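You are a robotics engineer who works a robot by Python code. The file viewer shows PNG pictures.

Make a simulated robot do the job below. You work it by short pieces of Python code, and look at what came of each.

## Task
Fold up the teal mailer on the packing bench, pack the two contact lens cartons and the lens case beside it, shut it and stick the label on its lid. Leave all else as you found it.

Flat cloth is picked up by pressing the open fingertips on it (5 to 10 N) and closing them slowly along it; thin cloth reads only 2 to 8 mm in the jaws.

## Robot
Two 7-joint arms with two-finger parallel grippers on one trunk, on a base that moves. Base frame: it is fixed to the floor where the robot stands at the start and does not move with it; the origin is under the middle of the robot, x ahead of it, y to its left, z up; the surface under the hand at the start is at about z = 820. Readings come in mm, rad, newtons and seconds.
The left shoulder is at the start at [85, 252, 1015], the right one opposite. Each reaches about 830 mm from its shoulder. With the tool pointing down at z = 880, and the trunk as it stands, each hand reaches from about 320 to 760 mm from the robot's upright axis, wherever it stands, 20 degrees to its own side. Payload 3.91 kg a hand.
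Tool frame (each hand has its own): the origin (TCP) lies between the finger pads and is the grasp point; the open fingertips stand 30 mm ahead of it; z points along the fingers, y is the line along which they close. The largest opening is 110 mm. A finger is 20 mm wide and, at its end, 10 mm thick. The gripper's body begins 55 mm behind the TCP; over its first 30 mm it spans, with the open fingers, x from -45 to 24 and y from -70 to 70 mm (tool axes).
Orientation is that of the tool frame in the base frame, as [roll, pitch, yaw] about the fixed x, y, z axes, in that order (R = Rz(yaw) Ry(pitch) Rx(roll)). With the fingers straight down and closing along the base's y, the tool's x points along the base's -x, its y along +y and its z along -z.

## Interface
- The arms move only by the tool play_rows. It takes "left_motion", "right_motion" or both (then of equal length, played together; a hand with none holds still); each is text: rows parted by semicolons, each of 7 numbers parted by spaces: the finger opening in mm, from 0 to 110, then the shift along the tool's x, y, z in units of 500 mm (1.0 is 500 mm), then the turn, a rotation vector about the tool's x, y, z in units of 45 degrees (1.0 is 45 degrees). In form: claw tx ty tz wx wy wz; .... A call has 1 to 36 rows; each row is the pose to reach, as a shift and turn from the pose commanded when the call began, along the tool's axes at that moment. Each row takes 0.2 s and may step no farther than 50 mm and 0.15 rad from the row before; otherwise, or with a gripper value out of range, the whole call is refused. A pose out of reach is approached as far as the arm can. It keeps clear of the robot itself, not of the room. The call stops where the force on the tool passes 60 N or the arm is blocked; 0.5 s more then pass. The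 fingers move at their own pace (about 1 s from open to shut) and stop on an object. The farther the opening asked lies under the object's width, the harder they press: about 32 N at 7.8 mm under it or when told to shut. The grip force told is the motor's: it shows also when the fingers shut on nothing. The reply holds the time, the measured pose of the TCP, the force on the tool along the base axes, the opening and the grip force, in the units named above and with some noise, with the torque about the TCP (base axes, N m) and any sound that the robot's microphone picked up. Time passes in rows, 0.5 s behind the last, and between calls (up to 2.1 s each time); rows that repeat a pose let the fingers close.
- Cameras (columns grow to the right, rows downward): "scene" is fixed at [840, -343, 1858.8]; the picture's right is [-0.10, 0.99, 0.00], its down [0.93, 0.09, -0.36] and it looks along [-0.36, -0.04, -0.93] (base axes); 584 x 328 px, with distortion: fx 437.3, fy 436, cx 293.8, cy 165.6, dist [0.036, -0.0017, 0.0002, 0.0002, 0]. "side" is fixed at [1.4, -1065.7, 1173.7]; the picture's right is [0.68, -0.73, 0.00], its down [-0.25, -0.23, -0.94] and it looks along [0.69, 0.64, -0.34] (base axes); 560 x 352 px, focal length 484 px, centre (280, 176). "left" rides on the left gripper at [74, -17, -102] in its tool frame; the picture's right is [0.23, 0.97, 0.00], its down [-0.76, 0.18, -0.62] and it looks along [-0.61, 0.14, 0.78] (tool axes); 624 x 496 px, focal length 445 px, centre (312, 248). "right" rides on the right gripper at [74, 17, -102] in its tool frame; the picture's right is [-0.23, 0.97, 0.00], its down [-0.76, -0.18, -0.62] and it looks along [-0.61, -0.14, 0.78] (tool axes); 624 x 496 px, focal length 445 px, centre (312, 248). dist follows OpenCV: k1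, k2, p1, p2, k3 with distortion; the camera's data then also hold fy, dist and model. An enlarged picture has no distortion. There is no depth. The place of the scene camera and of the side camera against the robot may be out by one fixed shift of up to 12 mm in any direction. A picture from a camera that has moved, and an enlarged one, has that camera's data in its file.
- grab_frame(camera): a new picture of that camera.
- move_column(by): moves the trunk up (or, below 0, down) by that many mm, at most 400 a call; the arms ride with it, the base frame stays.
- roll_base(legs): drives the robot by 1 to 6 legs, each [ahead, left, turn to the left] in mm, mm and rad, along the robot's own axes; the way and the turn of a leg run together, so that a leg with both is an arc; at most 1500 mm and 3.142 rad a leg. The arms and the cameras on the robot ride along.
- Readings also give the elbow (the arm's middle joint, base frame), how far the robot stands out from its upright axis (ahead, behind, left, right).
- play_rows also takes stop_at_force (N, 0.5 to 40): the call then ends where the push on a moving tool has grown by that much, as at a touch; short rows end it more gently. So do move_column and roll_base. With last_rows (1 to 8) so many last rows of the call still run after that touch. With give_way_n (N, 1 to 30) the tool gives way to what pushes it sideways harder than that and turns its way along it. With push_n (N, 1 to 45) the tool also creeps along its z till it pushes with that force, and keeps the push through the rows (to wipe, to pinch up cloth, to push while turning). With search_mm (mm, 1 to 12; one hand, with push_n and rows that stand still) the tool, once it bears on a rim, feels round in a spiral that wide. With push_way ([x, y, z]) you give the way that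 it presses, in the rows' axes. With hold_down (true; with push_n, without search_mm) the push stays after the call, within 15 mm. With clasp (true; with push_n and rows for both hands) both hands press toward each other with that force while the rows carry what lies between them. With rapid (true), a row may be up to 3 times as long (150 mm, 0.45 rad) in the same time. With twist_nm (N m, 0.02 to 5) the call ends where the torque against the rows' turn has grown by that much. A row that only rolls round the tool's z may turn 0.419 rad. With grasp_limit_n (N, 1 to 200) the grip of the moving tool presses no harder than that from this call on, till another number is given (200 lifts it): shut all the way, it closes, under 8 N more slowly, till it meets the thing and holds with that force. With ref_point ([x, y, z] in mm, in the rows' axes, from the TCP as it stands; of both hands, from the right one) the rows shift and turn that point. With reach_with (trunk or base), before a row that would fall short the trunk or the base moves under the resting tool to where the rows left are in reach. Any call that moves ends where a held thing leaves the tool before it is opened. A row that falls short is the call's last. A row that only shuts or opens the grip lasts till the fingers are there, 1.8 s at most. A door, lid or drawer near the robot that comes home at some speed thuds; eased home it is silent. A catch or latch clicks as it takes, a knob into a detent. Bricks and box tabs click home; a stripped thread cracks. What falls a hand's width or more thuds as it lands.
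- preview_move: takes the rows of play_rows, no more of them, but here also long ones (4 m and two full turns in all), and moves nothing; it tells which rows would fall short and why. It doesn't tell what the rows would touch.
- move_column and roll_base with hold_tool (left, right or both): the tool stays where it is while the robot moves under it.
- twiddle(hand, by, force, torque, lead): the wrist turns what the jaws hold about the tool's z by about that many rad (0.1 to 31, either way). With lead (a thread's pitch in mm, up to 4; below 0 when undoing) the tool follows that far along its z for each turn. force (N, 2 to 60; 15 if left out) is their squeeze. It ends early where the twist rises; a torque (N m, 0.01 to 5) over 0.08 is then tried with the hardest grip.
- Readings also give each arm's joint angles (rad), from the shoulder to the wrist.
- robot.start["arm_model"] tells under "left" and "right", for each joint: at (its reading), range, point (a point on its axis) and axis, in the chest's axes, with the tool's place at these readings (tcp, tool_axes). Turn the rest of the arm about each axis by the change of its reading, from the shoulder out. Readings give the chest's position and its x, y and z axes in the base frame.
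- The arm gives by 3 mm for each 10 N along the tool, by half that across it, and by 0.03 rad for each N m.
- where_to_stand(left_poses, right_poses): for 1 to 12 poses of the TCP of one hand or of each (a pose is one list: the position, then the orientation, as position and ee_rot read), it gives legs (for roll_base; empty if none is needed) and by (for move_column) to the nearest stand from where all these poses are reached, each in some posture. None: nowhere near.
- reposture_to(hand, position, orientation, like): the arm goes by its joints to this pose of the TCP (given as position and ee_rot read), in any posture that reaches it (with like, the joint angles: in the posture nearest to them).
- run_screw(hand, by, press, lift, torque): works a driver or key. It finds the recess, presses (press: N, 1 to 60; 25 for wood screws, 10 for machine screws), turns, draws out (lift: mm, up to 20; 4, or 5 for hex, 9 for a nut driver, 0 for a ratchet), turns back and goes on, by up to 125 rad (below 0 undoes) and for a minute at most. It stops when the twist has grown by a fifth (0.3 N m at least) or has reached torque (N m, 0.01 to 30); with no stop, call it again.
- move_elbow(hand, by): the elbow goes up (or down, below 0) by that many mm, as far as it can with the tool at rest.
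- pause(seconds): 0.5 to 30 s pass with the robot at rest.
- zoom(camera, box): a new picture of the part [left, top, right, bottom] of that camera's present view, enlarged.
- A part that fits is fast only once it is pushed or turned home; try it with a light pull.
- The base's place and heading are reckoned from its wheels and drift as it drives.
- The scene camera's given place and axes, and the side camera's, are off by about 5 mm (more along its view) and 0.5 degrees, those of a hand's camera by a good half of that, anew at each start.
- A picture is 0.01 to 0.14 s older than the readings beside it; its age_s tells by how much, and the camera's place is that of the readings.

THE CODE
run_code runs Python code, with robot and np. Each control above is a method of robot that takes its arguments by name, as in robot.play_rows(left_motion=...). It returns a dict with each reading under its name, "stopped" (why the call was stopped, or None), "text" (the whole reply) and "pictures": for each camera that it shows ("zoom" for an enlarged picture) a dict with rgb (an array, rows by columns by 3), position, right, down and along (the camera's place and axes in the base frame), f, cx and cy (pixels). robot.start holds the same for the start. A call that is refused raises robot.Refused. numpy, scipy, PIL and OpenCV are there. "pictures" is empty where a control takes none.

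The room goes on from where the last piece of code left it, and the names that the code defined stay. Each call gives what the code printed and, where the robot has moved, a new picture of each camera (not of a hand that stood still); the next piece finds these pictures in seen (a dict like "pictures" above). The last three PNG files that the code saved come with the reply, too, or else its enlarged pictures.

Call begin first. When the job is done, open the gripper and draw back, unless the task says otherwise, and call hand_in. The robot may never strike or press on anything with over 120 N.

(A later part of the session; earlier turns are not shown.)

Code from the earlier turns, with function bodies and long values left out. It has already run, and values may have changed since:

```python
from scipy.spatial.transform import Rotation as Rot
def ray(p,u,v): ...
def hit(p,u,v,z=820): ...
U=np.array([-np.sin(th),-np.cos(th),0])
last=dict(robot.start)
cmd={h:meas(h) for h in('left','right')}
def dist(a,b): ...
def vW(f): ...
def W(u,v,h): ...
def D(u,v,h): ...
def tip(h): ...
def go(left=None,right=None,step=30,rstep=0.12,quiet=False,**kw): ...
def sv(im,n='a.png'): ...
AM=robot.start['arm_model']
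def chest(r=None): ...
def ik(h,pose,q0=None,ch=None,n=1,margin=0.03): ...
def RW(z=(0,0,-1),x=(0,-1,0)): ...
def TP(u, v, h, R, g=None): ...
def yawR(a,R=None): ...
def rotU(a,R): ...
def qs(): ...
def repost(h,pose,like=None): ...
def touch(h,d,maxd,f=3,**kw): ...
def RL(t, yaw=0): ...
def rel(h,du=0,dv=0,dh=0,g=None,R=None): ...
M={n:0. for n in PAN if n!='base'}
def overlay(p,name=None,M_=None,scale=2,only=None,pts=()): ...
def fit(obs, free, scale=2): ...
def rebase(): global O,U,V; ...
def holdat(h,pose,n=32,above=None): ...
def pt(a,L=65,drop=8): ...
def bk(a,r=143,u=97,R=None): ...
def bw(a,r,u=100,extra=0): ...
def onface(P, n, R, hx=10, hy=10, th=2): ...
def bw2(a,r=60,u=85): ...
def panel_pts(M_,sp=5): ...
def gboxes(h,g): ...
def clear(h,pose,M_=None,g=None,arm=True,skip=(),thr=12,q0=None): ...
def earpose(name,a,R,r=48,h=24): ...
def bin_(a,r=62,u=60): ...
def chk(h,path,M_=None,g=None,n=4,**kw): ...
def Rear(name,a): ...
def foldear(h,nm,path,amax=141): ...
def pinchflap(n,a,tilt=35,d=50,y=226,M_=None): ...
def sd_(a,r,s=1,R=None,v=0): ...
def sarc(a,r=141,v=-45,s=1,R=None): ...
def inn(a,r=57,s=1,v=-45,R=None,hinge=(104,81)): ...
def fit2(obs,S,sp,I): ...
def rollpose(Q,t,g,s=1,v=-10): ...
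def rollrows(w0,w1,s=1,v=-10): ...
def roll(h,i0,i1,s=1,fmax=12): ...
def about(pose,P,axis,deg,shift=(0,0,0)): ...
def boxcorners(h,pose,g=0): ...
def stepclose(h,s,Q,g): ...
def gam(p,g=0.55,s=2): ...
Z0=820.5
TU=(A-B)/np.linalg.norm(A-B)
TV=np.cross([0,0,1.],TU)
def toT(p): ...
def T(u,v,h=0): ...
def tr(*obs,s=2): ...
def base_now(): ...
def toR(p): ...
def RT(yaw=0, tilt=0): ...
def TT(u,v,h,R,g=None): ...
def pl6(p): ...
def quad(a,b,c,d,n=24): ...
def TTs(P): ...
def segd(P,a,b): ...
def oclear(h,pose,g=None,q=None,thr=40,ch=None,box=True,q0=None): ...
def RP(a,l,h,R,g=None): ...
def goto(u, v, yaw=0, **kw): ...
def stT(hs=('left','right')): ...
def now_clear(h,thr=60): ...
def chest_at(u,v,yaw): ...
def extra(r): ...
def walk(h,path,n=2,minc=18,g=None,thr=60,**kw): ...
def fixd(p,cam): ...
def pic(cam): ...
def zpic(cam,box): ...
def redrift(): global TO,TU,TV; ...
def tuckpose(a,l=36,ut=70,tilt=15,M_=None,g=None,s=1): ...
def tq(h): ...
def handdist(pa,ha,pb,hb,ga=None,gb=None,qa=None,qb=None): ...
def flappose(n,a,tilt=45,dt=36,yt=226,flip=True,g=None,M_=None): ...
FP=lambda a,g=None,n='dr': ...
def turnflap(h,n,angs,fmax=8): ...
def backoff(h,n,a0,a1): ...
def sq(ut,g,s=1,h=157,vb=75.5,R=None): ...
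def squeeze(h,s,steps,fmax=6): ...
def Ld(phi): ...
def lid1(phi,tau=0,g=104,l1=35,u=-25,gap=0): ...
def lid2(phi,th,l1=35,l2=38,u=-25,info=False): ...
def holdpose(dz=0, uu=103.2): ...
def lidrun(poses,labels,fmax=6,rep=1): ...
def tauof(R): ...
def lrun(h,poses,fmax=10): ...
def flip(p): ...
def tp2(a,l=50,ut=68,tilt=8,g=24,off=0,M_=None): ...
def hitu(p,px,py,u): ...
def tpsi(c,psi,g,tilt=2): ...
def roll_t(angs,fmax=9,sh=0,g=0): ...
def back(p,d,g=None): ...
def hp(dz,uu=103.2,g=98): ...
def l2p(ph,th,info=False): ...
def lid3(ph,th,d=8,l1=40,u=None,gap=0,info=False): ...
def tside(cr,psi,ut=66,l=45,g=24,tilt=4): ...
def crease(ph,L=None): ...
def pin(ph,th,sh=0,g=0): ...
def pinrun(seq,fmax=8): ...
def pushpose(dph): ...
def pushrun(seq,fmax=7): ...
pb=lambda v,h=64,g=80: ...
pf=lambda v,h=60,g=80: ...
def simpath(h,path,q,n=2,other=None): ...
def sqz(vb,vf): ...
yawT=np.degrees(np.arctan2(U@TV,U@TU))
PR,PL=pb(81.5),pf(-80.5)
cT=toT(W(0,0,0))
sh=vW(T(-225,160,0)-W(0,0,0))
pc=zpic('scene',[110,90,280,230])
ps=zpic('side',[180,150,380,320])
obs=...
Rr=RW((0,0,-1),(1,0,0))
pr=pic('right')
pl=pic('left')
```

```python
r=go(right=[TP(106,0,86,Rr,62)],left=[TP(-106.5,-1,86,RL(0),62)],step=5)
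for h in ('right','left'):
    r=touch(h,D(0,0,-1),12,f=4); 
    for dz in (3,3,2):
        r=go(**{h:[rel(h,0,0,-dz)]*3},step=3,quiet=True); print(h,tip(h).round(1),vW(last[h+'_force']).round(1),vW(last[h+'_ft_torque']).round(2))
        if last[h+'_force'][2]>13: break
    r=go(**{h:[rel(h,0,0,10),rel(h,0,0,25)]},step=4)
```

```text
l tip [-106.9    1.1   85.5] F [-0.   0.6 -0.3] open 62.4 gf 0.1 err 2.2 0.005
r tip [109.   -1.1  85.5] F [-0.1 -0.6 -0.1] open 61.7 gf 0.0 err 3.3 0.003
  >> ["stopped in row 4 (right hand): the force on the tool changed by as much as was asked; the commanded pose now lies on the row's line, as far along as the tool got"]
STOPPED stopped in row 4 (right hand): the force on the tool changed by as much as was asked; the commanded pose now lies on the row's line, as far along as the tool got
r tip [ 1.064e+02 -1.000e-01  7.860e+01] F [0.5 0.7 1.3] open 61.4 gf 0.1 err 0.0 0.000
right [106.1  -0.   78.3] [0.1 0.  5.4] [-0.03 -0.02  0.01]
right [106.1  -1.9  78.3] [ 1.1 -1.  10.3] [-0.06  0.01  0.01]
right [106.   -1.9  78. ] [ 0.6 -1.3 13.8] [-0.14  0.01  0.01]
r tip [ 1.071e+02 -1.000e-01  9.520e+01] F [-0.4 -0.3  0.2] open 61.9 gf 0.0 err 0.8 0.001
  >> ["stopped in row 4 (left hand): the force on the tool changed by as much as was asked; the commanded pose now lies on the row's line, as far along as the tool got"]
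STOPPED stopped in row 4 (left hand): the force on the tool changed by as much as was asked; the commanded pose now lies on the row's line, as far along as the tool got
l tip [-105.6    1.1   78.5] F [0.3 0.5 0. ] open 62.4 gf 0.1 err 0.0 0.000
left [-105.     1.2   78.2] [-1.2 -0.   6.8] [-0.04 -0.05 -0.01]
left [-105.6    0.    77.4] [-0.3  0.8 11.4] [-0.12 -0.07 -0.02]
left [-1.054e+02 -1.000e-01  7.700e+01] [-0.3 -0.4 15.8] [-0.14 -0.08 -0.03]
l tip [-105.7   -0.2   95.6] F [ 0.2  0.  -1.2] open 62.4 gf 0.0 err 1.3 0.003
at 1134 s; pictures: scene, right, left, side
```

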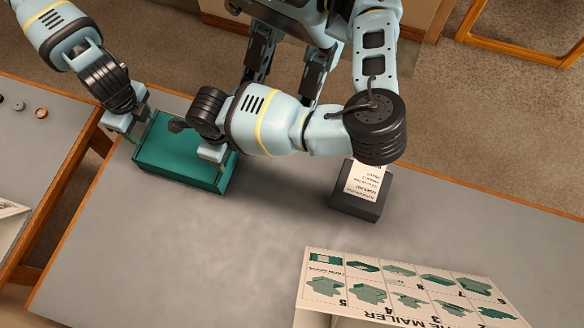

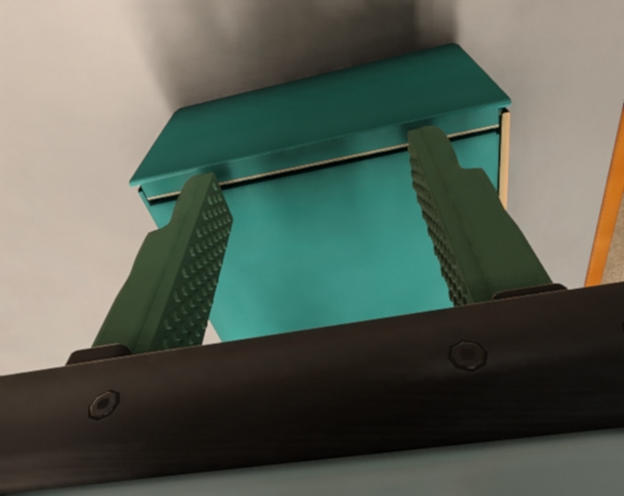

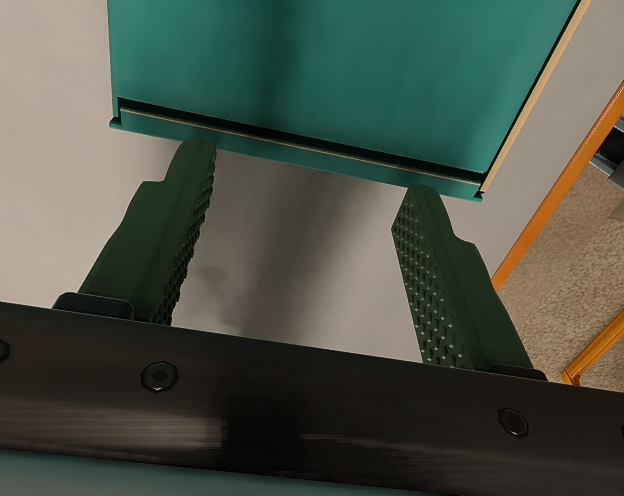

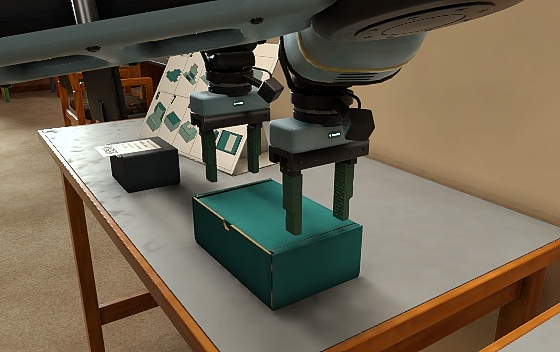

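```python
r=go(right=[TP(130,-20,200,Rr,62)],left=[TP(-130,-20,200,RL(0),62)],step=25)
print(last['chest position'],last['chest axes'],last['trunk travel left (down, up)'],last['stands out'],last['robot x, y, heading'])
ps0=pic('scene')
for px in ((456,40),(540,62),(584,45),(415,75),(440,45),(330,45)): print(px,toT(hit(ps0,*px,0))[:2].round())
z3=zpic('scene',[310,140,420,230]); z4=zpic('side',[90,130,190,200])
sv(gam(ps0,0.7,2),'a.png')
```

```text
l tip [-129.4  -20.4  200.4] F [ 0.3 -0.4 -0.1] open 62.4 gf 0.1 err 0.9 0.002
r tip [130.  -21.6 200.1] F [ 0.2 -0.1 -0.5] open 61.9 gf 0.0 err 1.7 0.005
[81.9, -473.4, 1162.8] [[0.8311, -0.3599, -0.424], [0.3974, 0.9176, 0.0], [0.3891, -0.1685, 0.9057]] [-412.0, 103.0] [517.0, 284.0, 497.0, 472.0] [42.3, -454.0, -0.408]
(456, 40) [ -907. -1121.]
(540, 62) [-1323. -1120.]
(584, 45) [-1512. -1289.]
(415, 75) [-760. -852.]
(440, 45) [ -838. -1065.]
(330, 45) [-311. -887.]
at 1135 s; pictures: scene, right, left, side, a.png
```

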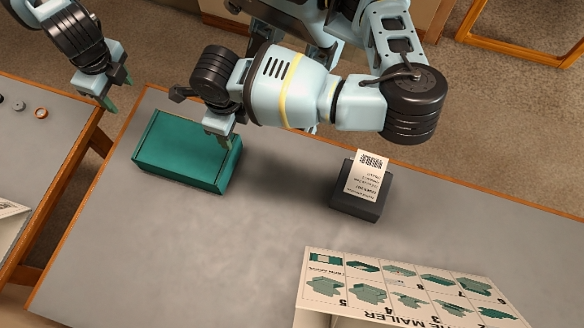

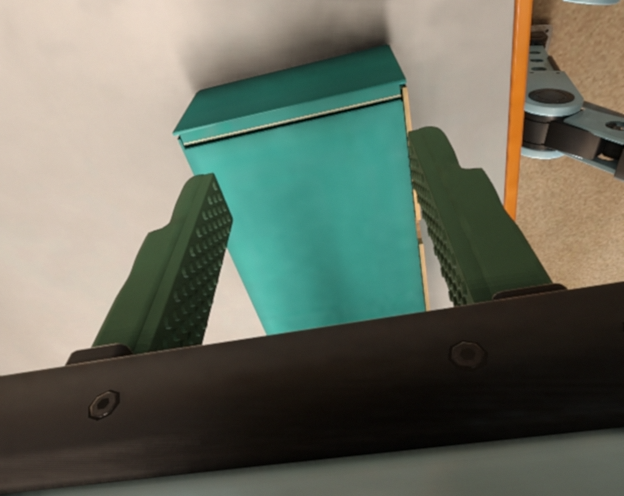

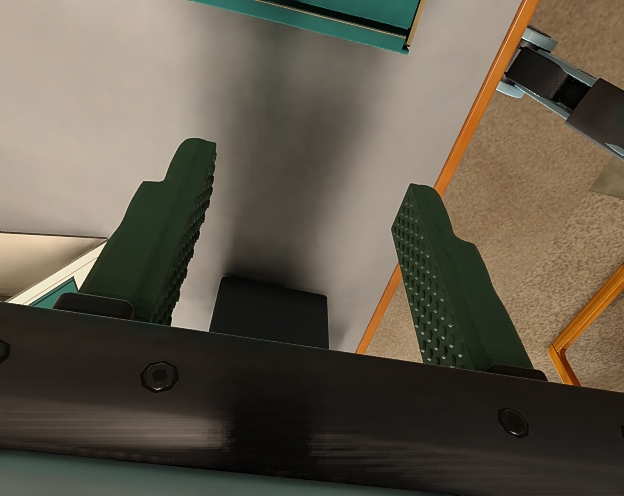

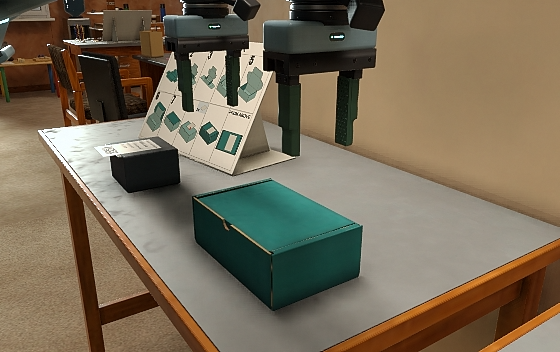

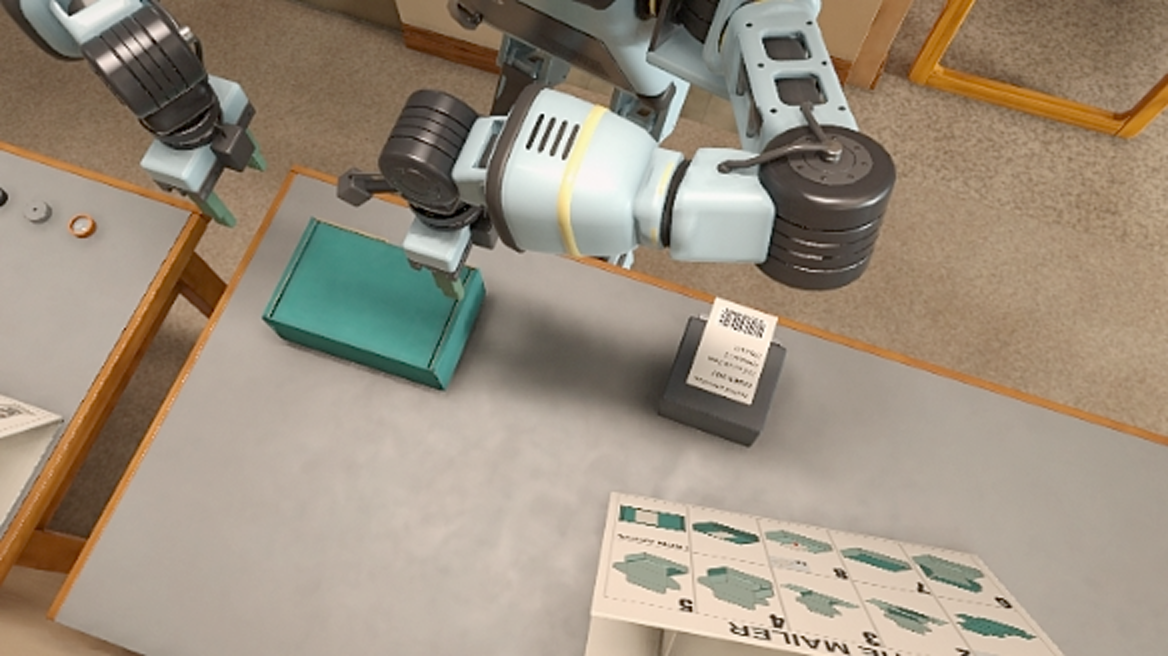

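```python
def chest_at(u,v,yaw,dz=0):
    c,C=chest(); b,hd=base_now(); want=np.arctan2(TV[1],TV[0])+np.radians(yaw); Rz=Rot.from_euler('z',want-hd).as_matrix()
    return (T(u,v,0)+Rz@(c-b)+np.array([0,0,dz]),Rz@C)
def Rlab(h,down=0,yaw=0):
    a=np.radians(yaw); f=np.cos(a)*TV-np.sin(a)*TU; r_=np.cos(a)*TU+np.sin(a)*TV; t=np.radians(down)
    z=f*np.cos(t)-np.array([0,0,np.sin(t)]); x=r_ if h=='left' else -r_
    return np.column_stack([x,np.cross(z,x),z])
lo=np.array(AM['left']['range'])[:,0]; hi=np.array(AM['left']['range'])[:,1]
def best(h,p,ch,q0):
    s=ik(h,p[:2],q0=q0,ch=ch)
    if not s: return 'noIK'
    q=s[0][0]; return f"{np.round(q,2)} m{min((q-lo).min(),(hi-q).min()):.2f} elb{toT(s[0][1]).round()}"
q0=[1.6,0.5,-1.6,1.6,-1.8,1.0,0.0]
for stand in ((-400,-600,0),(-450,-560,0),(-500,-540,10),(-350,-520,25),(-400,-650,0)):
    print('L pick',stand,best('left',TT(-634,50,70,Rlab('left')),chest_at(*stand),q0))
for stand in ((-150,-450,0),(-80,-450,0),(-50,-400,15),(-120,-430,15)):
    ch=chest_at(*stand); print('L place',stand,best('left',TT(-185,122,93,Rlab('left',9)),ch,q0)); print('     R press',best('right',TT(-185,205,79,RT(90,0)),ch,[2.1,0.3,-1.8,1.4,-1.4,1.3,-1.0]))
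for stand in ((-860,-560,0),(-800,-520,-10),(-750,-560,0)):
    print('R pick',stand,best('right',TT(-634,50,70,Rlab('right')),chest_at(*stand),q0))
for stand in ((-330,-430,0),(-380,-400,-15),(-420,-340,-25)):
    ch=chest_at(*stand); print('R place',stand,best('right',TT(-185,122,93,Rlab('right',9)),ch,q0)); print('     L press',best('left',TT(-185,205,79,RL(0)),ch,[2.1,0.3,-1.8,1.4,-1.4,1.3,-1.0]))
```

```text
L pick (-400, -600, 0) noIK
L pick (-450, -560, 0) noIK
L pick (-500, -540, 10) noIK
L pick (-350, -520, 25) [ 0.61 -0.12 -0.3   1.65 -2.75  0.31 -2.  ] m0.11 elb[-596. -471.   14.]
L pick (-400, -650, 0) noIK
L place (-150, -450, 0) [ 2.25 -0.11 -2.54  1.92 -2.83  1.64  1.05] m0.03 elb[-346.  -62.  389.]
     R press noIK
L place (-80, -450, 0) noIK
     R press noIK
L place (-50, -400, 15) noIK
     R press noIK
L place (-120, -430, 15) noIK
     R press noIK
R pick (-860, -560, 0) noIK
R pick (-800, -520, -10) noIK
R pick (-750, -560, 0) noIK
R place (-330, -430, 0) noIK
     L press noIK
R place (-380, -400, -15) noIK
     L press [ 2.01 -0.27 -1.84  0.41 -1.33  1.46 -0.65] m0.13 elb[-412.   -3.  325.]
R place (-420, -340, -25) noIK
     L press [ 2.1   0.08 -1.86  1.08 -1.35  1.37 -0.18] m0.48 elb[-478.  124.  355.]
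at 1135 s; pictures: none, as the robot has not moved
```

```python
def allsol(h,p,ch,n=14,top=2):
    s=ik(h,p[:2],ch=ch,n=n,q0=[0.6,0.1,0,1.5,0,0,0]); o=sorted([(min((q-lo).min(),(hi-q).min()),q,e) for q,e in s],key=lambda a:-a[0])
    return [f"{np.round(q,2)} m{m:.2f} elb{toT(e).round()}" for m,q,e in o[:top]]
for stand in ((-400,-600,0),(-450,-540,0)):
  for fl in (0,1):
    p=TT(-634,50,70,Rlab('left')); p=flip(p) if fl else p
    print('L pick',stand,fl,*allsol('left',p,chest_at(*stand)),sep='\n   ')
for stand in ((-150,-450,0),(-100,-420,0),(-50,-400,15)):
  for fl in (0,1):
    p=TT(-185,122,93,Rlab('left',9)); p=flip(p) if fl else p
    print('L place',stand,fl,*allsol('left',p,chest_at(*stand)),sep='\n   ')
```

```text
L pick
   (-400, -600, 0)
   0
   [ 1.75  0.74 -2.07  1.77 -0.6  -1.27 -2.51] m0.49 elb[-854. -286.  252.]
   [ 0.58 -0.32  0.25  1.77  0.57 -0.39  0.68] m0.08 elb[-551. -464.   23.]
L pick
   (-400, -600, 0)
   1
   [ 0.78  0.58 -0.7   1.77 -0.82 -0.7  -0.12] m0.75 elb[-816. -419.   70.]
   [ 0.59  0.24 -0.27  1.77 -0.61 -0.41 -0.72] m0.64 elb[-721. -461.   16.]
L pick
   (-450, -540, 0)
   0
   [ 1.7   0.68 -2.07  1.95 -0.59 -1.49 -2.62] m0.38 elb[-889. -220.  236.]
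   [ 0.37 -0.36  0.07  1.95 -2.83  0.32 -2.23] m0.04 elb[-584. -470.   20.]
L pick
   (-450, -540, 0)
   1
   [ 0.66  0.53 -0.74  1.94 -0.89 -0.84 -0.21] m0.57 elb[-849. -390.   48.]
   [ 0.44  0.17 -0.34  1.94 -0.78 -0.5  -0.69] m0.57 elb[-747. -449.    4.]
L place
   (-150, -450, 0)
   0
   [ 1.78  0.29 -1.99  1.92 -0.18 -1.68 -2.75] m0.25 elb[-468.  -72.  247.]
   [ 1.58  0.35 -1.78  1.92 -0.33 -1.63 -2.95] m0.05 elb[-486.  -96.  195.]
L place
   (-150, -450, 0)
   1
   [ 0.58 -0.06 -0.66  1.92 -0.85 -0.92 -0.8 ] m0.34 elb[-363. -318.    9.]
   [ 0.48 -0.2  -0.53  1.92 -0.86 -0.78 -0.97] m0.20 elb[-317. -349.   12.]
L place
   (-100, -420, 0)
   0
   [ 1.77  0.44 -2.03  2.1  -0.27 -1.73 -2.75] m0.25 elb[-467.  -57.  247.]
   [ 1.57  0.51 -1.81  2.1  -0.39 -1.66 -2.95] m0.05 elb[-486.  -85.  197.]
L place
   (-100, -420, 0)
   1
   [ 0.48  0.07 -0.62  2.1  -0.77 -0.93 -0.84] m0.42 elb[-356. -319.    2.]
   [ 0.41 -0.03 -0.54  2.1  -0.76 -0.84 -0.96] m0.37 elb[-325. -340.    1.]
L place
   (-50, -400, 15)
   0
   [ 1.76  0.34 -2.01  2.02 -0.32 -1.5  -2.81] m0.19 elb[-470. -127.  242.]
   [ 0.34 -0.27 -0.46  2.02  2.74  0.62 -1.5 ] m0.12 elb[-208. -382.   16.]
L place
   (-50, -400, 15)
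   1
   [ 0.69  0.18 -0.86  2.02 -0.61 -0.94 -0.74] m0.49 elb[-369. -317.   17.]
   [ 0.56  0.06 -0.73  2.02 -0.59 -0.83 -0.93] m0.46 elb[-324. -342.    6.]
at 1135 s; pictures: none, as the robot has not moved
```

```python
r=go(left=[TP(-150,-40,260,RL(0),30)],right=[TP(140,-40,240,Rr,3)],step=25)
r=goto(-400,-590,0)
stT()
print(np.round(last['left_joint angles'],2),last['stands out'])
```

```text
l tip [-149.1  -39.6  259.1] F [-1.2  0.3  0.2] open 30.4 gf 0.0 err 1.4 0.003
r tip [141.3 -41.  241.3] F [-0.6 -1.2  0. ] open 2.8 gf 0.1 err 2.2 0.006
None [] base T [-396. -585.    0.] yaw 0.2 t 1139.3
l tipT [-548.8 -204.3  259.5] elbow [-844. -292.  474.] F [ 0.2 -0.7 -0.6] open 30.4 gf 0.0
r tipT [-265.1 -143.7  240.5] elbow [  21. -261.  452.] F [-0.4 -0.8 -0.7] open 2.8 gf 0.1
[ 2.57  0.7  -1.72  2.12 -1.1   1.54  0.01] [500.0, 284.0, 511.0, 486.0]
at 1139 s; pictures: scene, right, left, side
```

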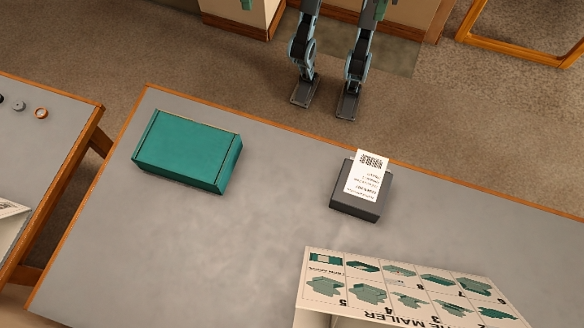

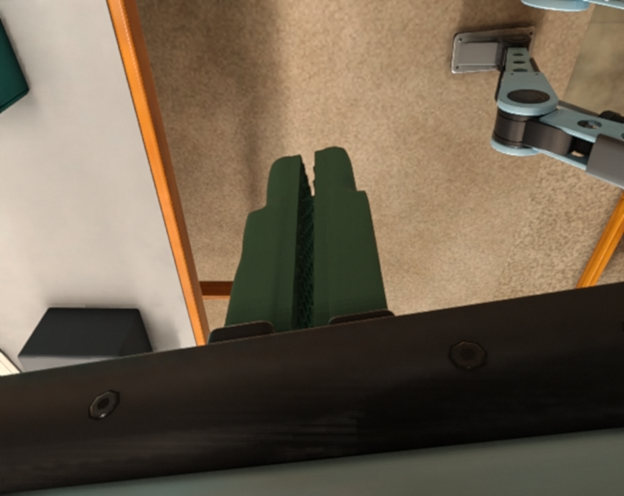

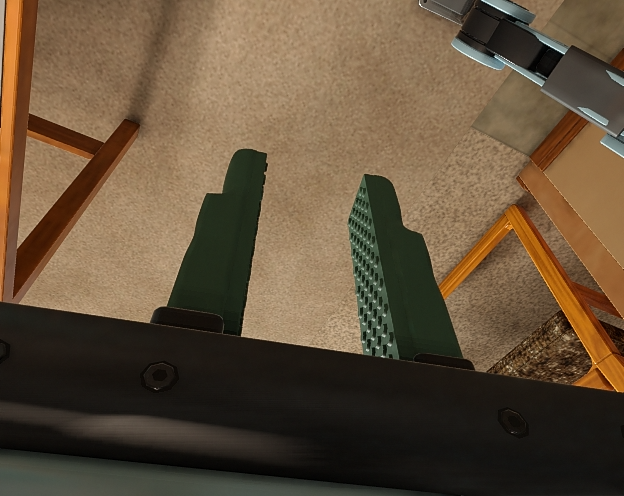

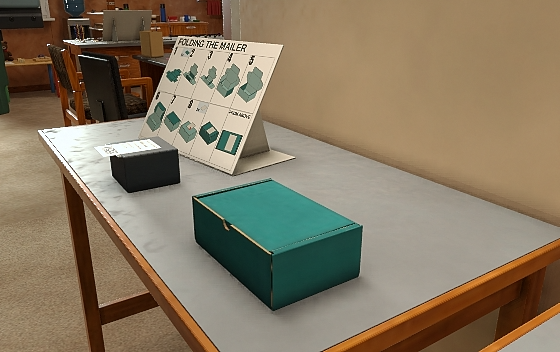

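```python
def RLB(down=0,yaw=0): return Rlab('left',down,yaw)@np.diag([-1,-1,1.])
p=TT(-634,-40,200,RLB(),30)
s=ik('left',p[:2],q0=[0.95,0.6,-0.8,1.9,-0.8,-0.7,-0.1]); print(np.round(s[0][0],2),toT(s[0][1]).round())
r=repost('left',p,like=s[0][0]); stT()
```

```text
[ 0.84  0.86 -0.76  2.36 -0.48 -1.12 -0.32] [-890. -418.  130.]
None []
l tip [-427.9 -202.8  200. ] F [ 0.5 -0.4 -0.4] open 30.4 gf 0.2 err 0.0 0.000
l [1.442, 1.047, -1.459, 2.367, -0.492, -1.312, 0.072] elbow [-716. -530.  233.]
r [2.452, 0.616, -1.717, 1.915, -1.194, 1.555, 2.635] elbow [ 227. -419.  454.]
l tipT [-633.7  -40.7  200. ] elbow [-924. -366.  233.] F [-0.5 -0.4 -0.4] open 30.4 gf 0.2
r tipT [-265.8 -144.5  238.7] elbow [  20. -260.  454.] F [-0.8  0.5 -0.3] open 2.8 gf 0.1
at 1144 s; pictures: scene, left, side
```

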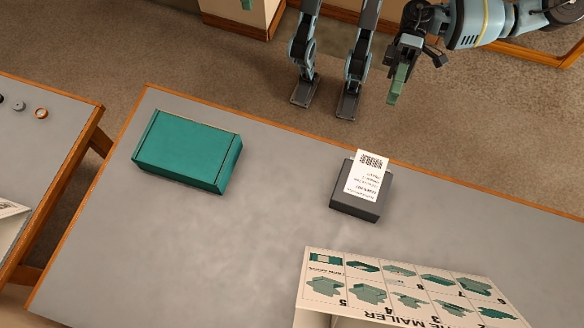

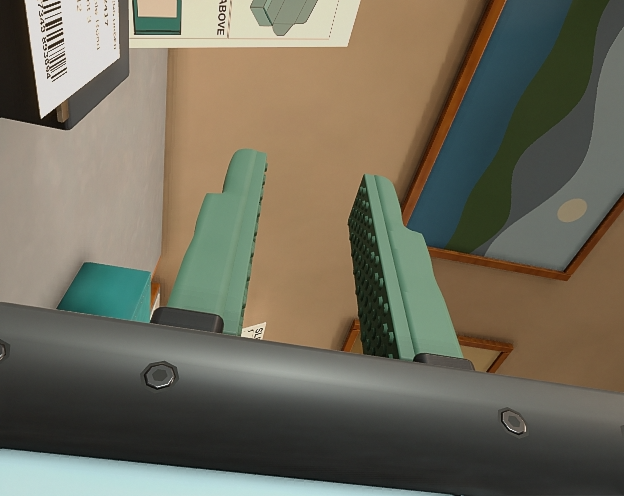

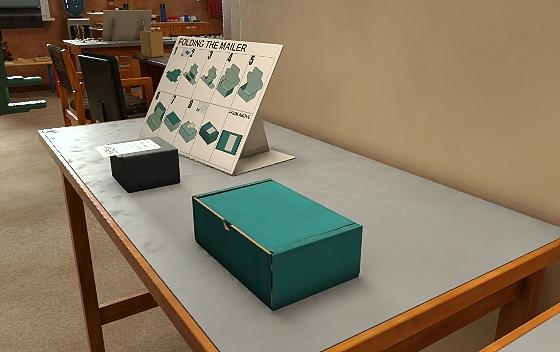

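```python
r=go(left=[TT(-680,-30,150,RLB(),30)],step=20); stT(['left']) if False else stT()
pA=pic('left'); sv(gam(pA,0.9,2),'a.png')
r=go(left=[TT(-634,-5,110,RLB(),30),TT(-634,5,71,RLB(),30)],step=15); stT()
pB=pic('left'); sv(gam(pB,0.8,2),'b.png'); qs()
```

```text
l tip [-474.  -191.6  150.1] F [ 0.2 -0.4  0.2] open 30.4 gf 0.1 err 0.8 0.004
l tipT [-679.7  -29.2  150.1] elbow [-942. -393.  232.] F [-0.4 -0.1  0.2] open 30.4 gf 0.1
r tipT [-265.8 -144.5  238.7] elbow [  20. -260.  454.] F [ 0.9 -0.2  0.1] open 2.8 gf 0.1
l tip [-429.4 -156.3   71.1] F [ 0.7 -0.5  1.1] open 30.4 gf 0.0 err 1.2 0.005
l tipT [-634.9    5.8   71.1] elbow [-890. -354.  180.] F [-0.6 -0.6  1.1] open 30.4 gf 0.0
r tipT [-265.9 -144.4  238.7] elbow [  20. -257.  454.] F [0.4 0.1 0.2] open 2.8 gf 0.0
l [1.29, 0.885, -1.55, 1.957, -0.766, -1.185, 0.328] elbow [-682. -518.  180.]
r [2.449, 0.616, -1.721, 1.916, -1.196, 1.553, 2.635] elbow [ 227. -415.  454.]
at 1148 s; pictures: scene, left, side, a.png, b.png
```

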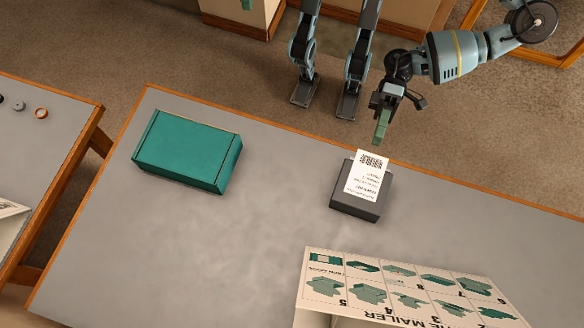

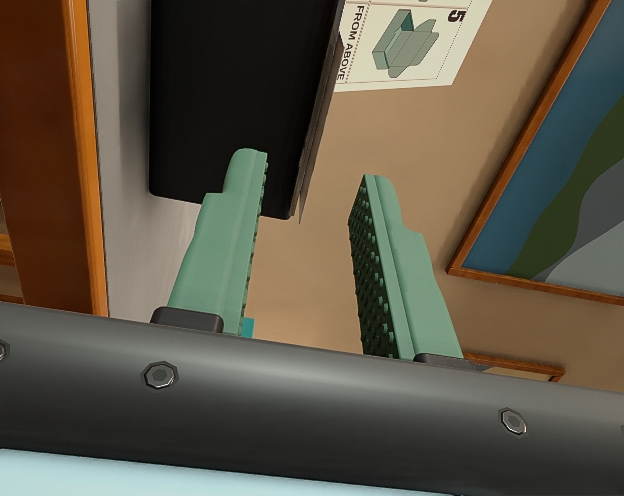

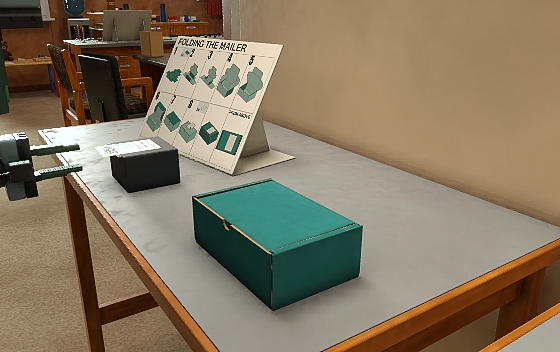

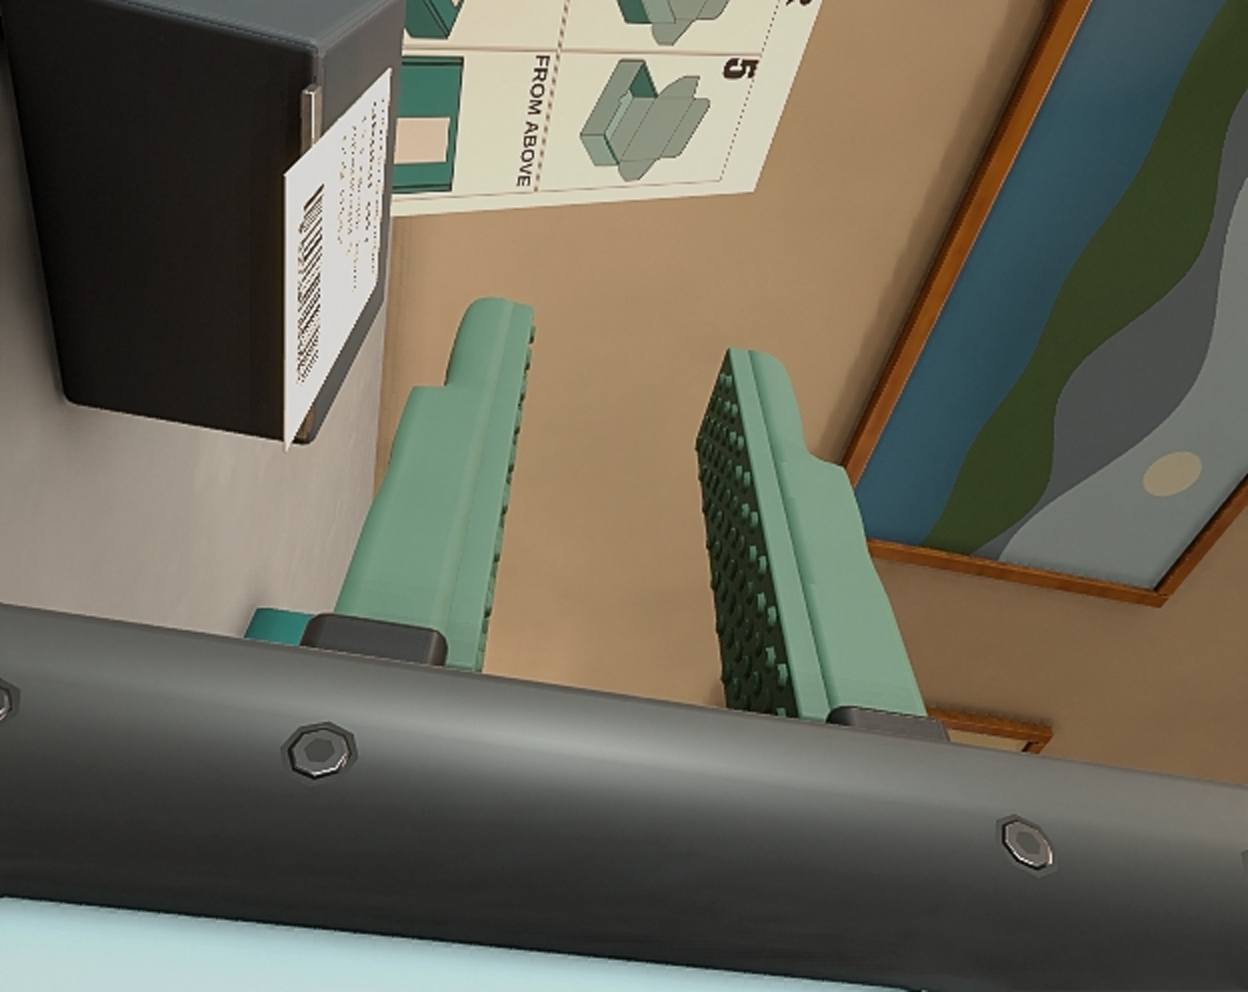

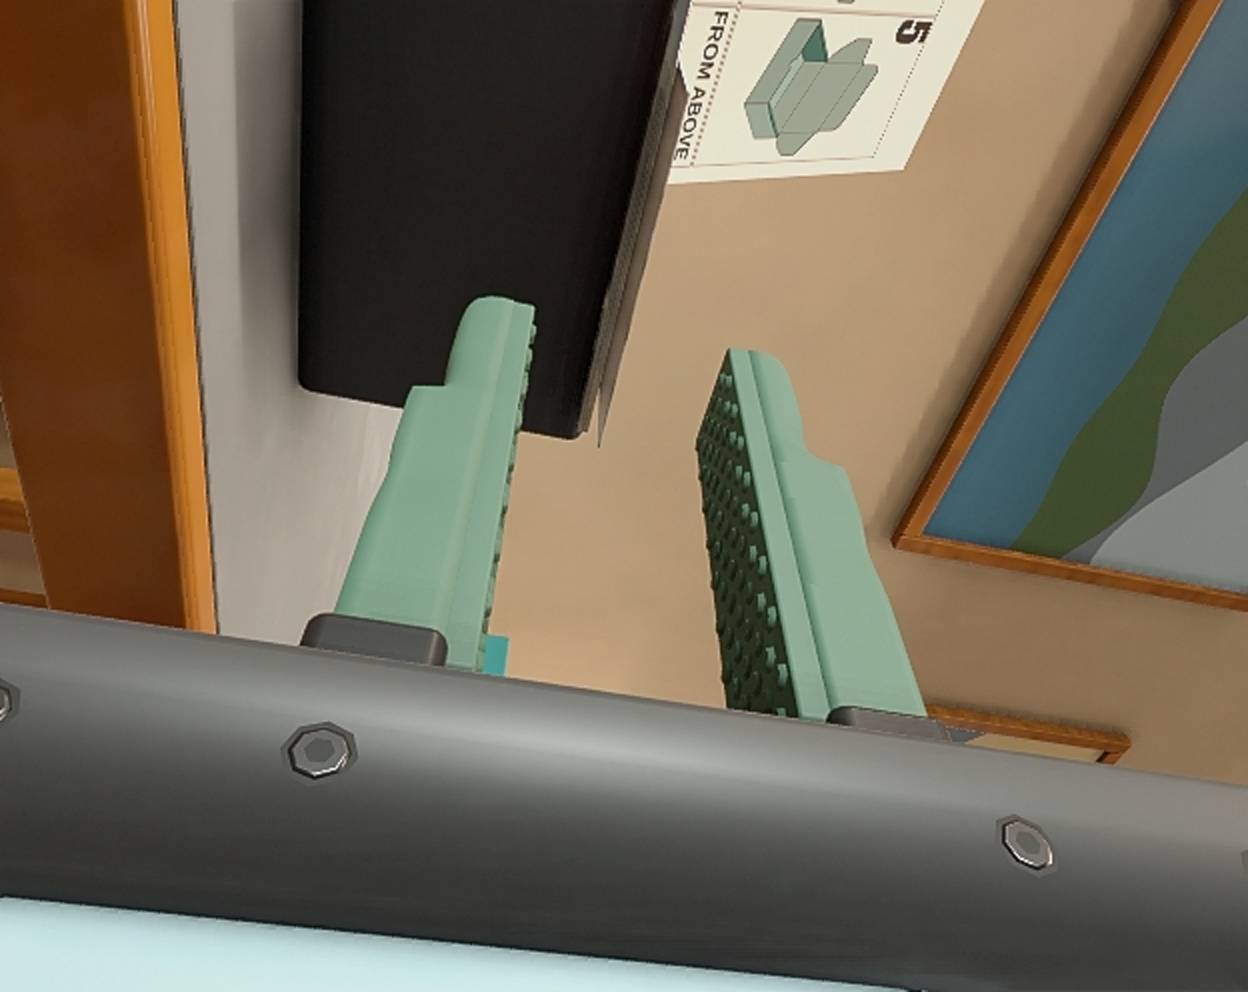

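```python
FR=tr((pA,287,449),(pB,599,447)); print('front right',toT(FR).round(1))
hL=toT(FR)[2]
for n,px in (('FL',(286,175)),('BL',(390,69)),('BR',(377,287)),('bar left front',(303,92)),('FR',(287,449))): print(n,toT(hit(pA,px[0]/2,px[1]/2,Z0+hL)).round(1))
print('disp bottom right corner',toT(tr((pA,66,400),(pB,301,386))).round(1),toT(hit(pB,301/2,386/2,Z0)).round(1))
z3=zpic('scene',[330,110,430,210]); sv(gam(z3,0.7,2),'a.png')
z4=zpic('side',[20,115,170,205]); sv(gam(z4,0.7,2),'b.png')
```

```text
front right [-597.8   36.6   75.7]
FL [-673.3   36.8   75.7]
BL [-668.8  150.4   75.7]
BR [-590.2  152.    75.7]
bar left front [-687.5   49.7   75.7]
FR [-597.5   36.6   75.7]
disp bottom right corner [-578.9   65.3    3.3] [-571.3   77.2    0. ]
at 1148 s; pictures: a.png, b.png
```

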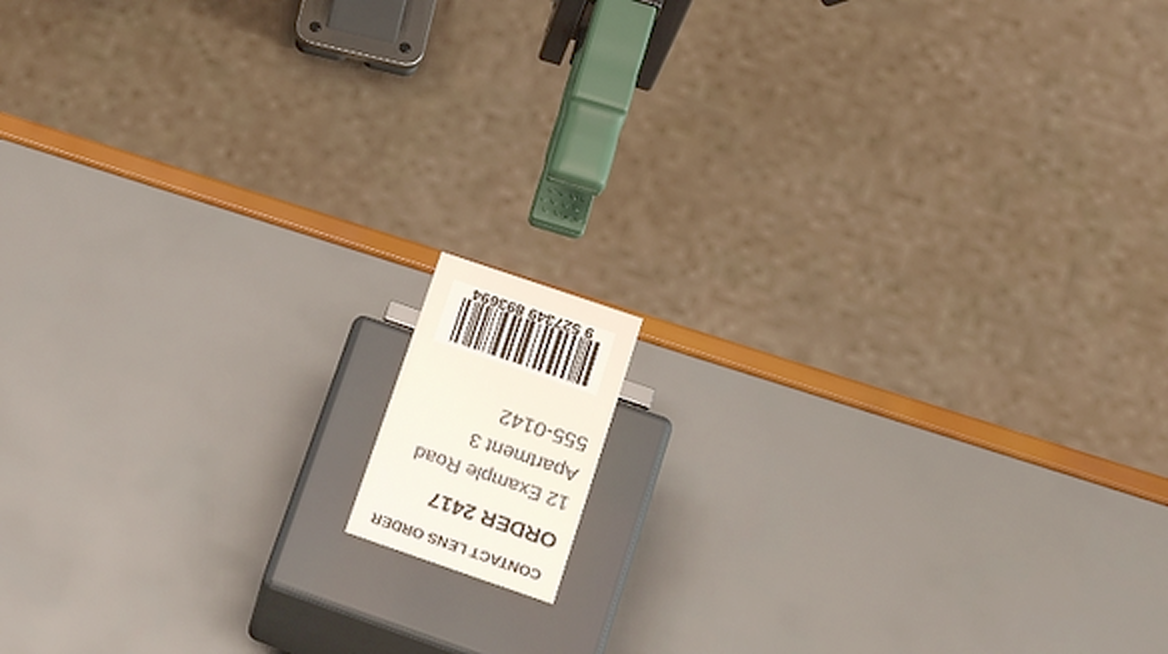

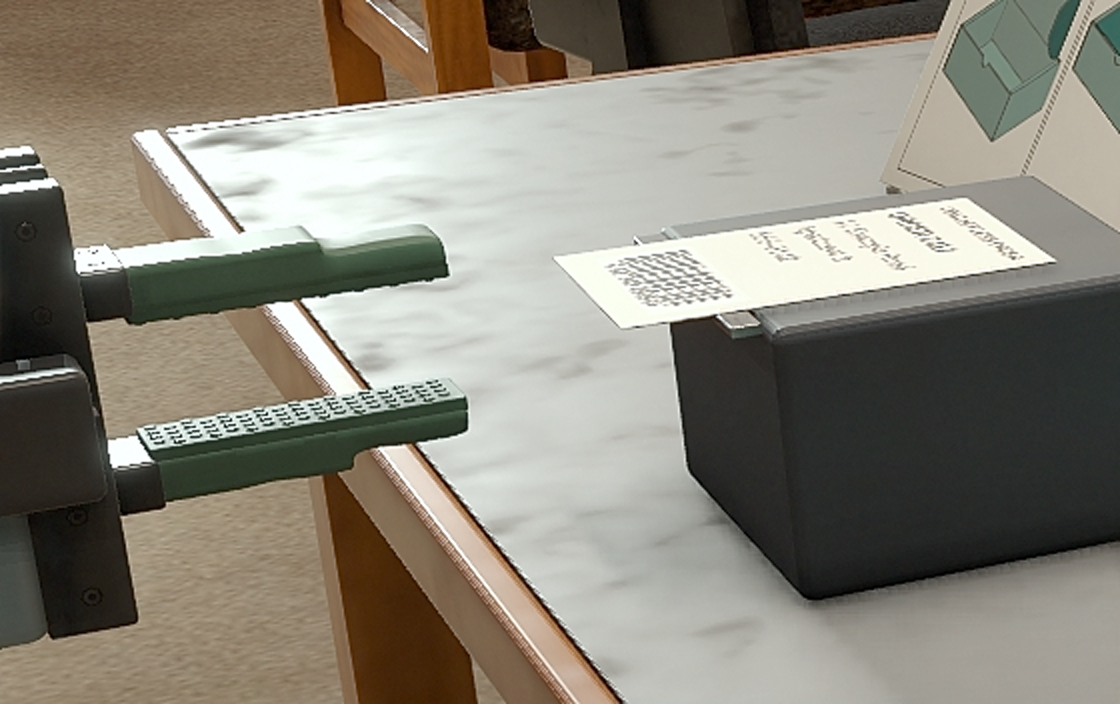

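```python
RG=RLB(0,-1)
r=go(left=[TT(-635.5,20,75.7,RG,14)],step=8); 
r=go(left=[TT(-635.5,40,75.7,RG,12),TT(-635.3,53,75.7,RG,12)],step=4); stT()
pB=pic('left'); sv(gam(pB,0.8,2),'a.png')
z4=zpic('side',[75,130,145,175]); sv(gam(z4,0.7,2),'b.png')
z3=zpic('scene',[330,130,430,210]); sv(gam(z3,0.7,2),'c.png')
```

```text
l tip [-430.7 -142.5   76.6] F [-0.4  0.2 -0.3] open 14.3 gf 0.0 err 1.1 0.004
l tip [-431.6 -110.1   75.2] F [-0.2 -0.6  0.3] open 12.7 gf 0.1 err 1.8 0.004
l tipT [-636.9   52.    75.2] elbow [-876. -329.  189.] F [-0.5  0.3  0.3] open 12.7 gf 0.1
r tipT [-265.8 -144.5  238.6] elbow [  20. -257.  454.] F [-0.6 -0.2  0. ] open 2.8 gf 0.0
at 1152 s; pictures: scene, left, side, a.png, b.png, c.png
```

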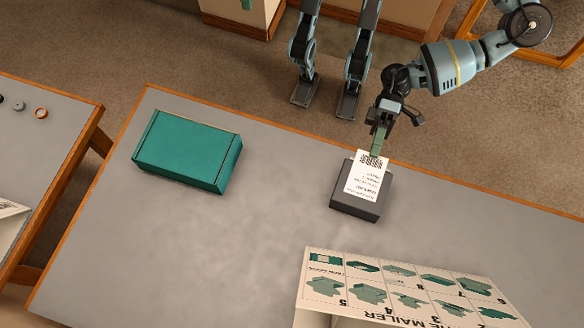

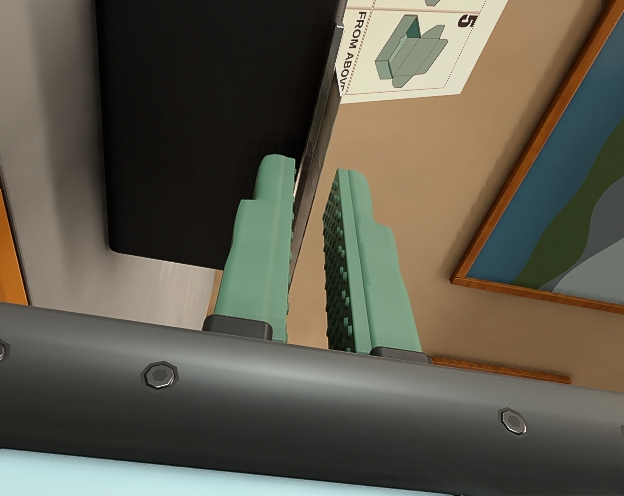

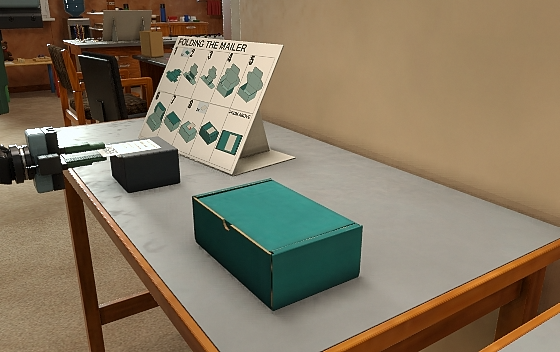

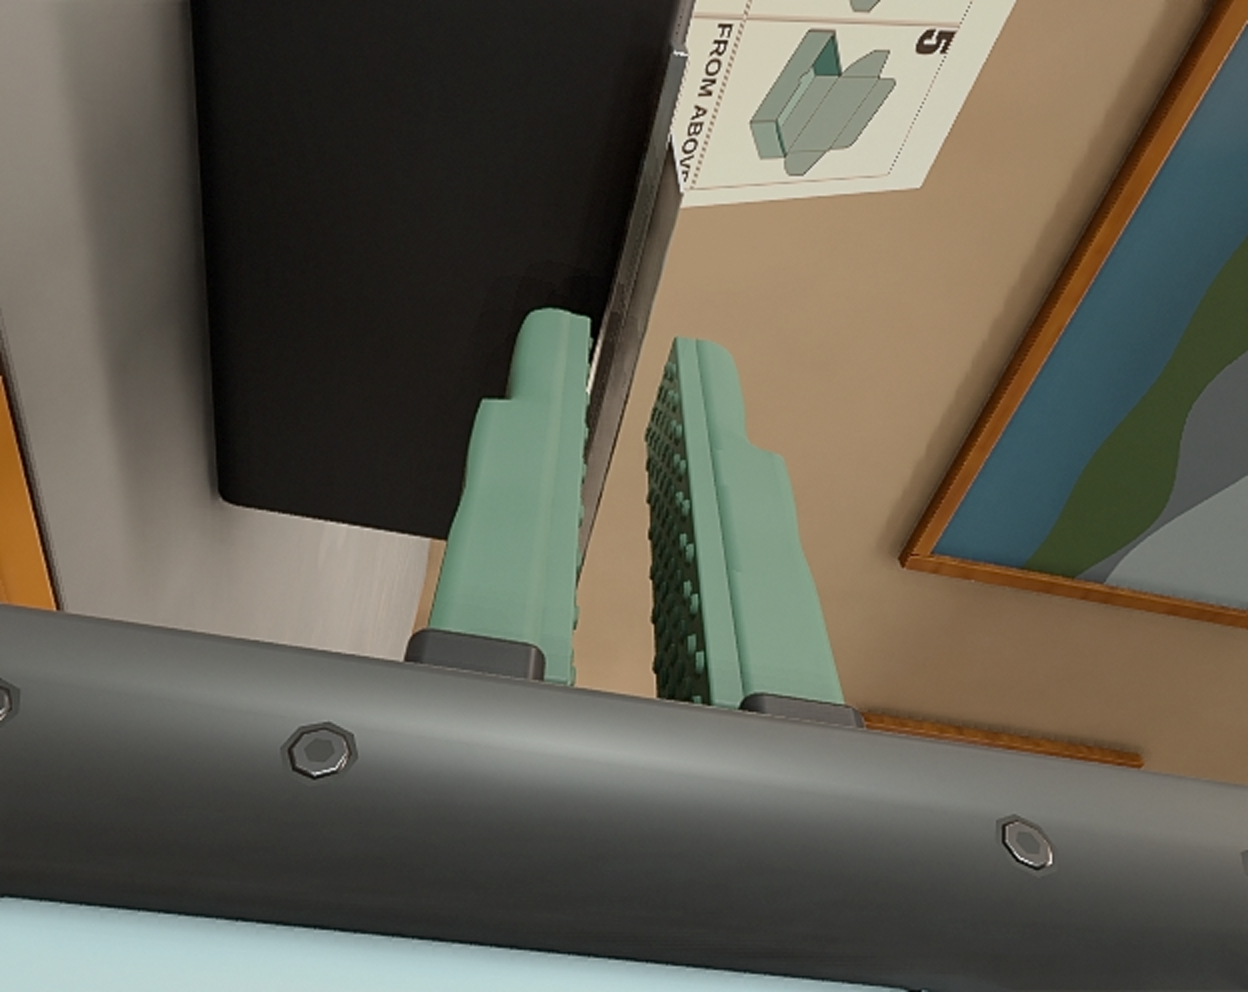

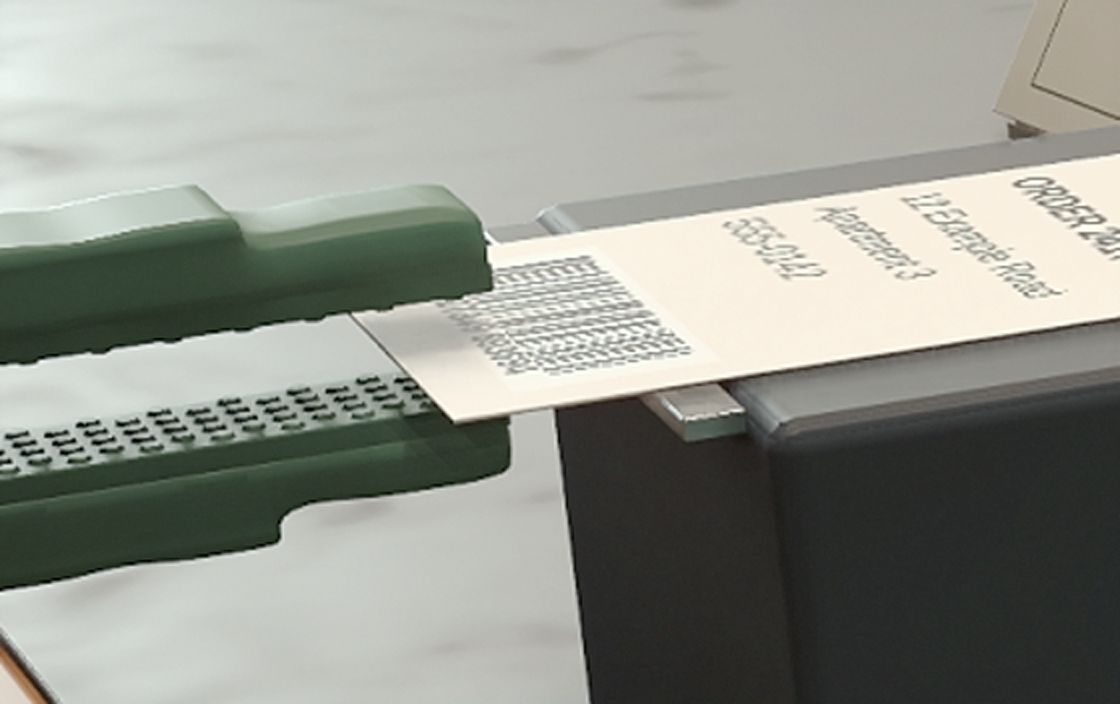

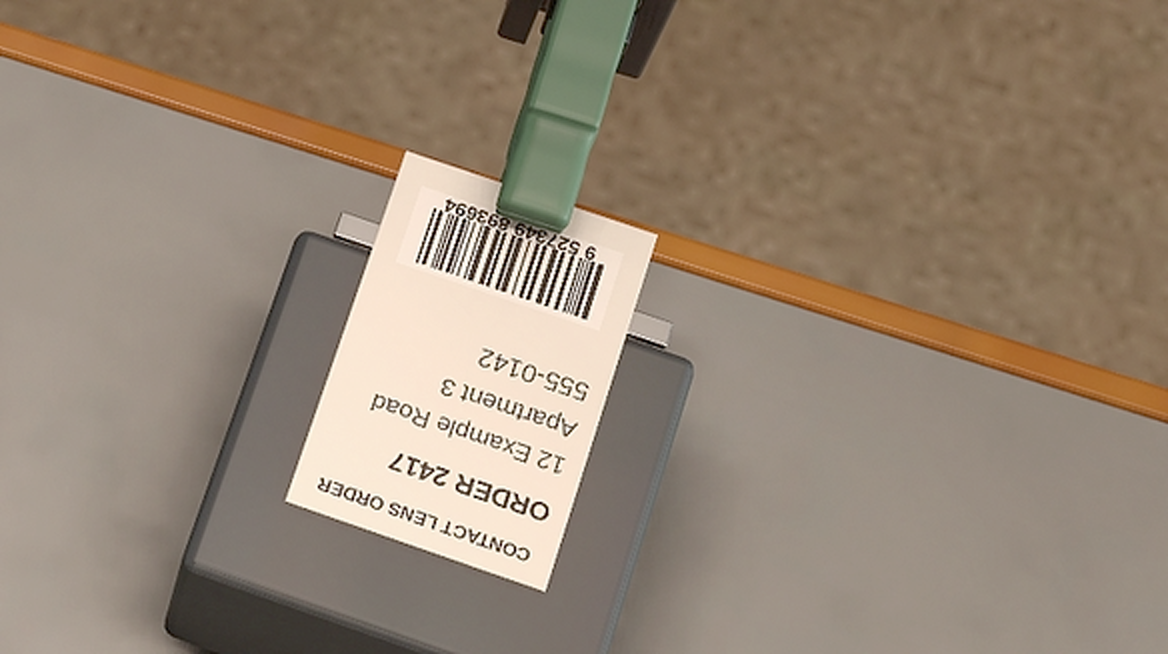

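```python
def hitv(p,px,py,v):
    o=toT(p['position']); d=ray(p,px/2,py/2); d=np.array([d@TU,d@TV,d[2]]); return o+d*(v-o[1])/d[1]
for px in ((640,355),(684,195),(583,560)): print(hitv(pB,*px,36.7).round(1))
r=go(left=[TT(-635.0,54,76.2,RG,8)]*2,step=2)
r=go(left=[TT(-635.0,54,76.2,RG,0)]*3,step=2); stT()
z4=zpic('side',[75,125,175,195]); sv(gam(z4,0.7,2),'b.png')
```

```text
[-649.2   36.7   75.3]
[-673.5   36.7   75.2]
[-606.8   36.7   75.3]
l tip [-430.  -108.2   75.3] F [-0.2 -0.6  0.2] open 8.3 gf 0.1 err 0.9 0.004
l tip [-430.  -108.2   75.4] F [ 0.  -0.5  1.1] open 0.3 gf 27.1 err 0.8 0.004
l tipT [-635.2   54.    75.4] elbow [-877. -329.  185.] F [-0.5  0.1  1.1] open 0.3 gf 27.1
r tipT [-265.8 -144.5  238.7] elbow [  20. -257.  454.] F [ 0.5 -0.1  0.1] open 2.8 gf 0.0
at 1153 s; pictures: scene, left, side, b.png
```

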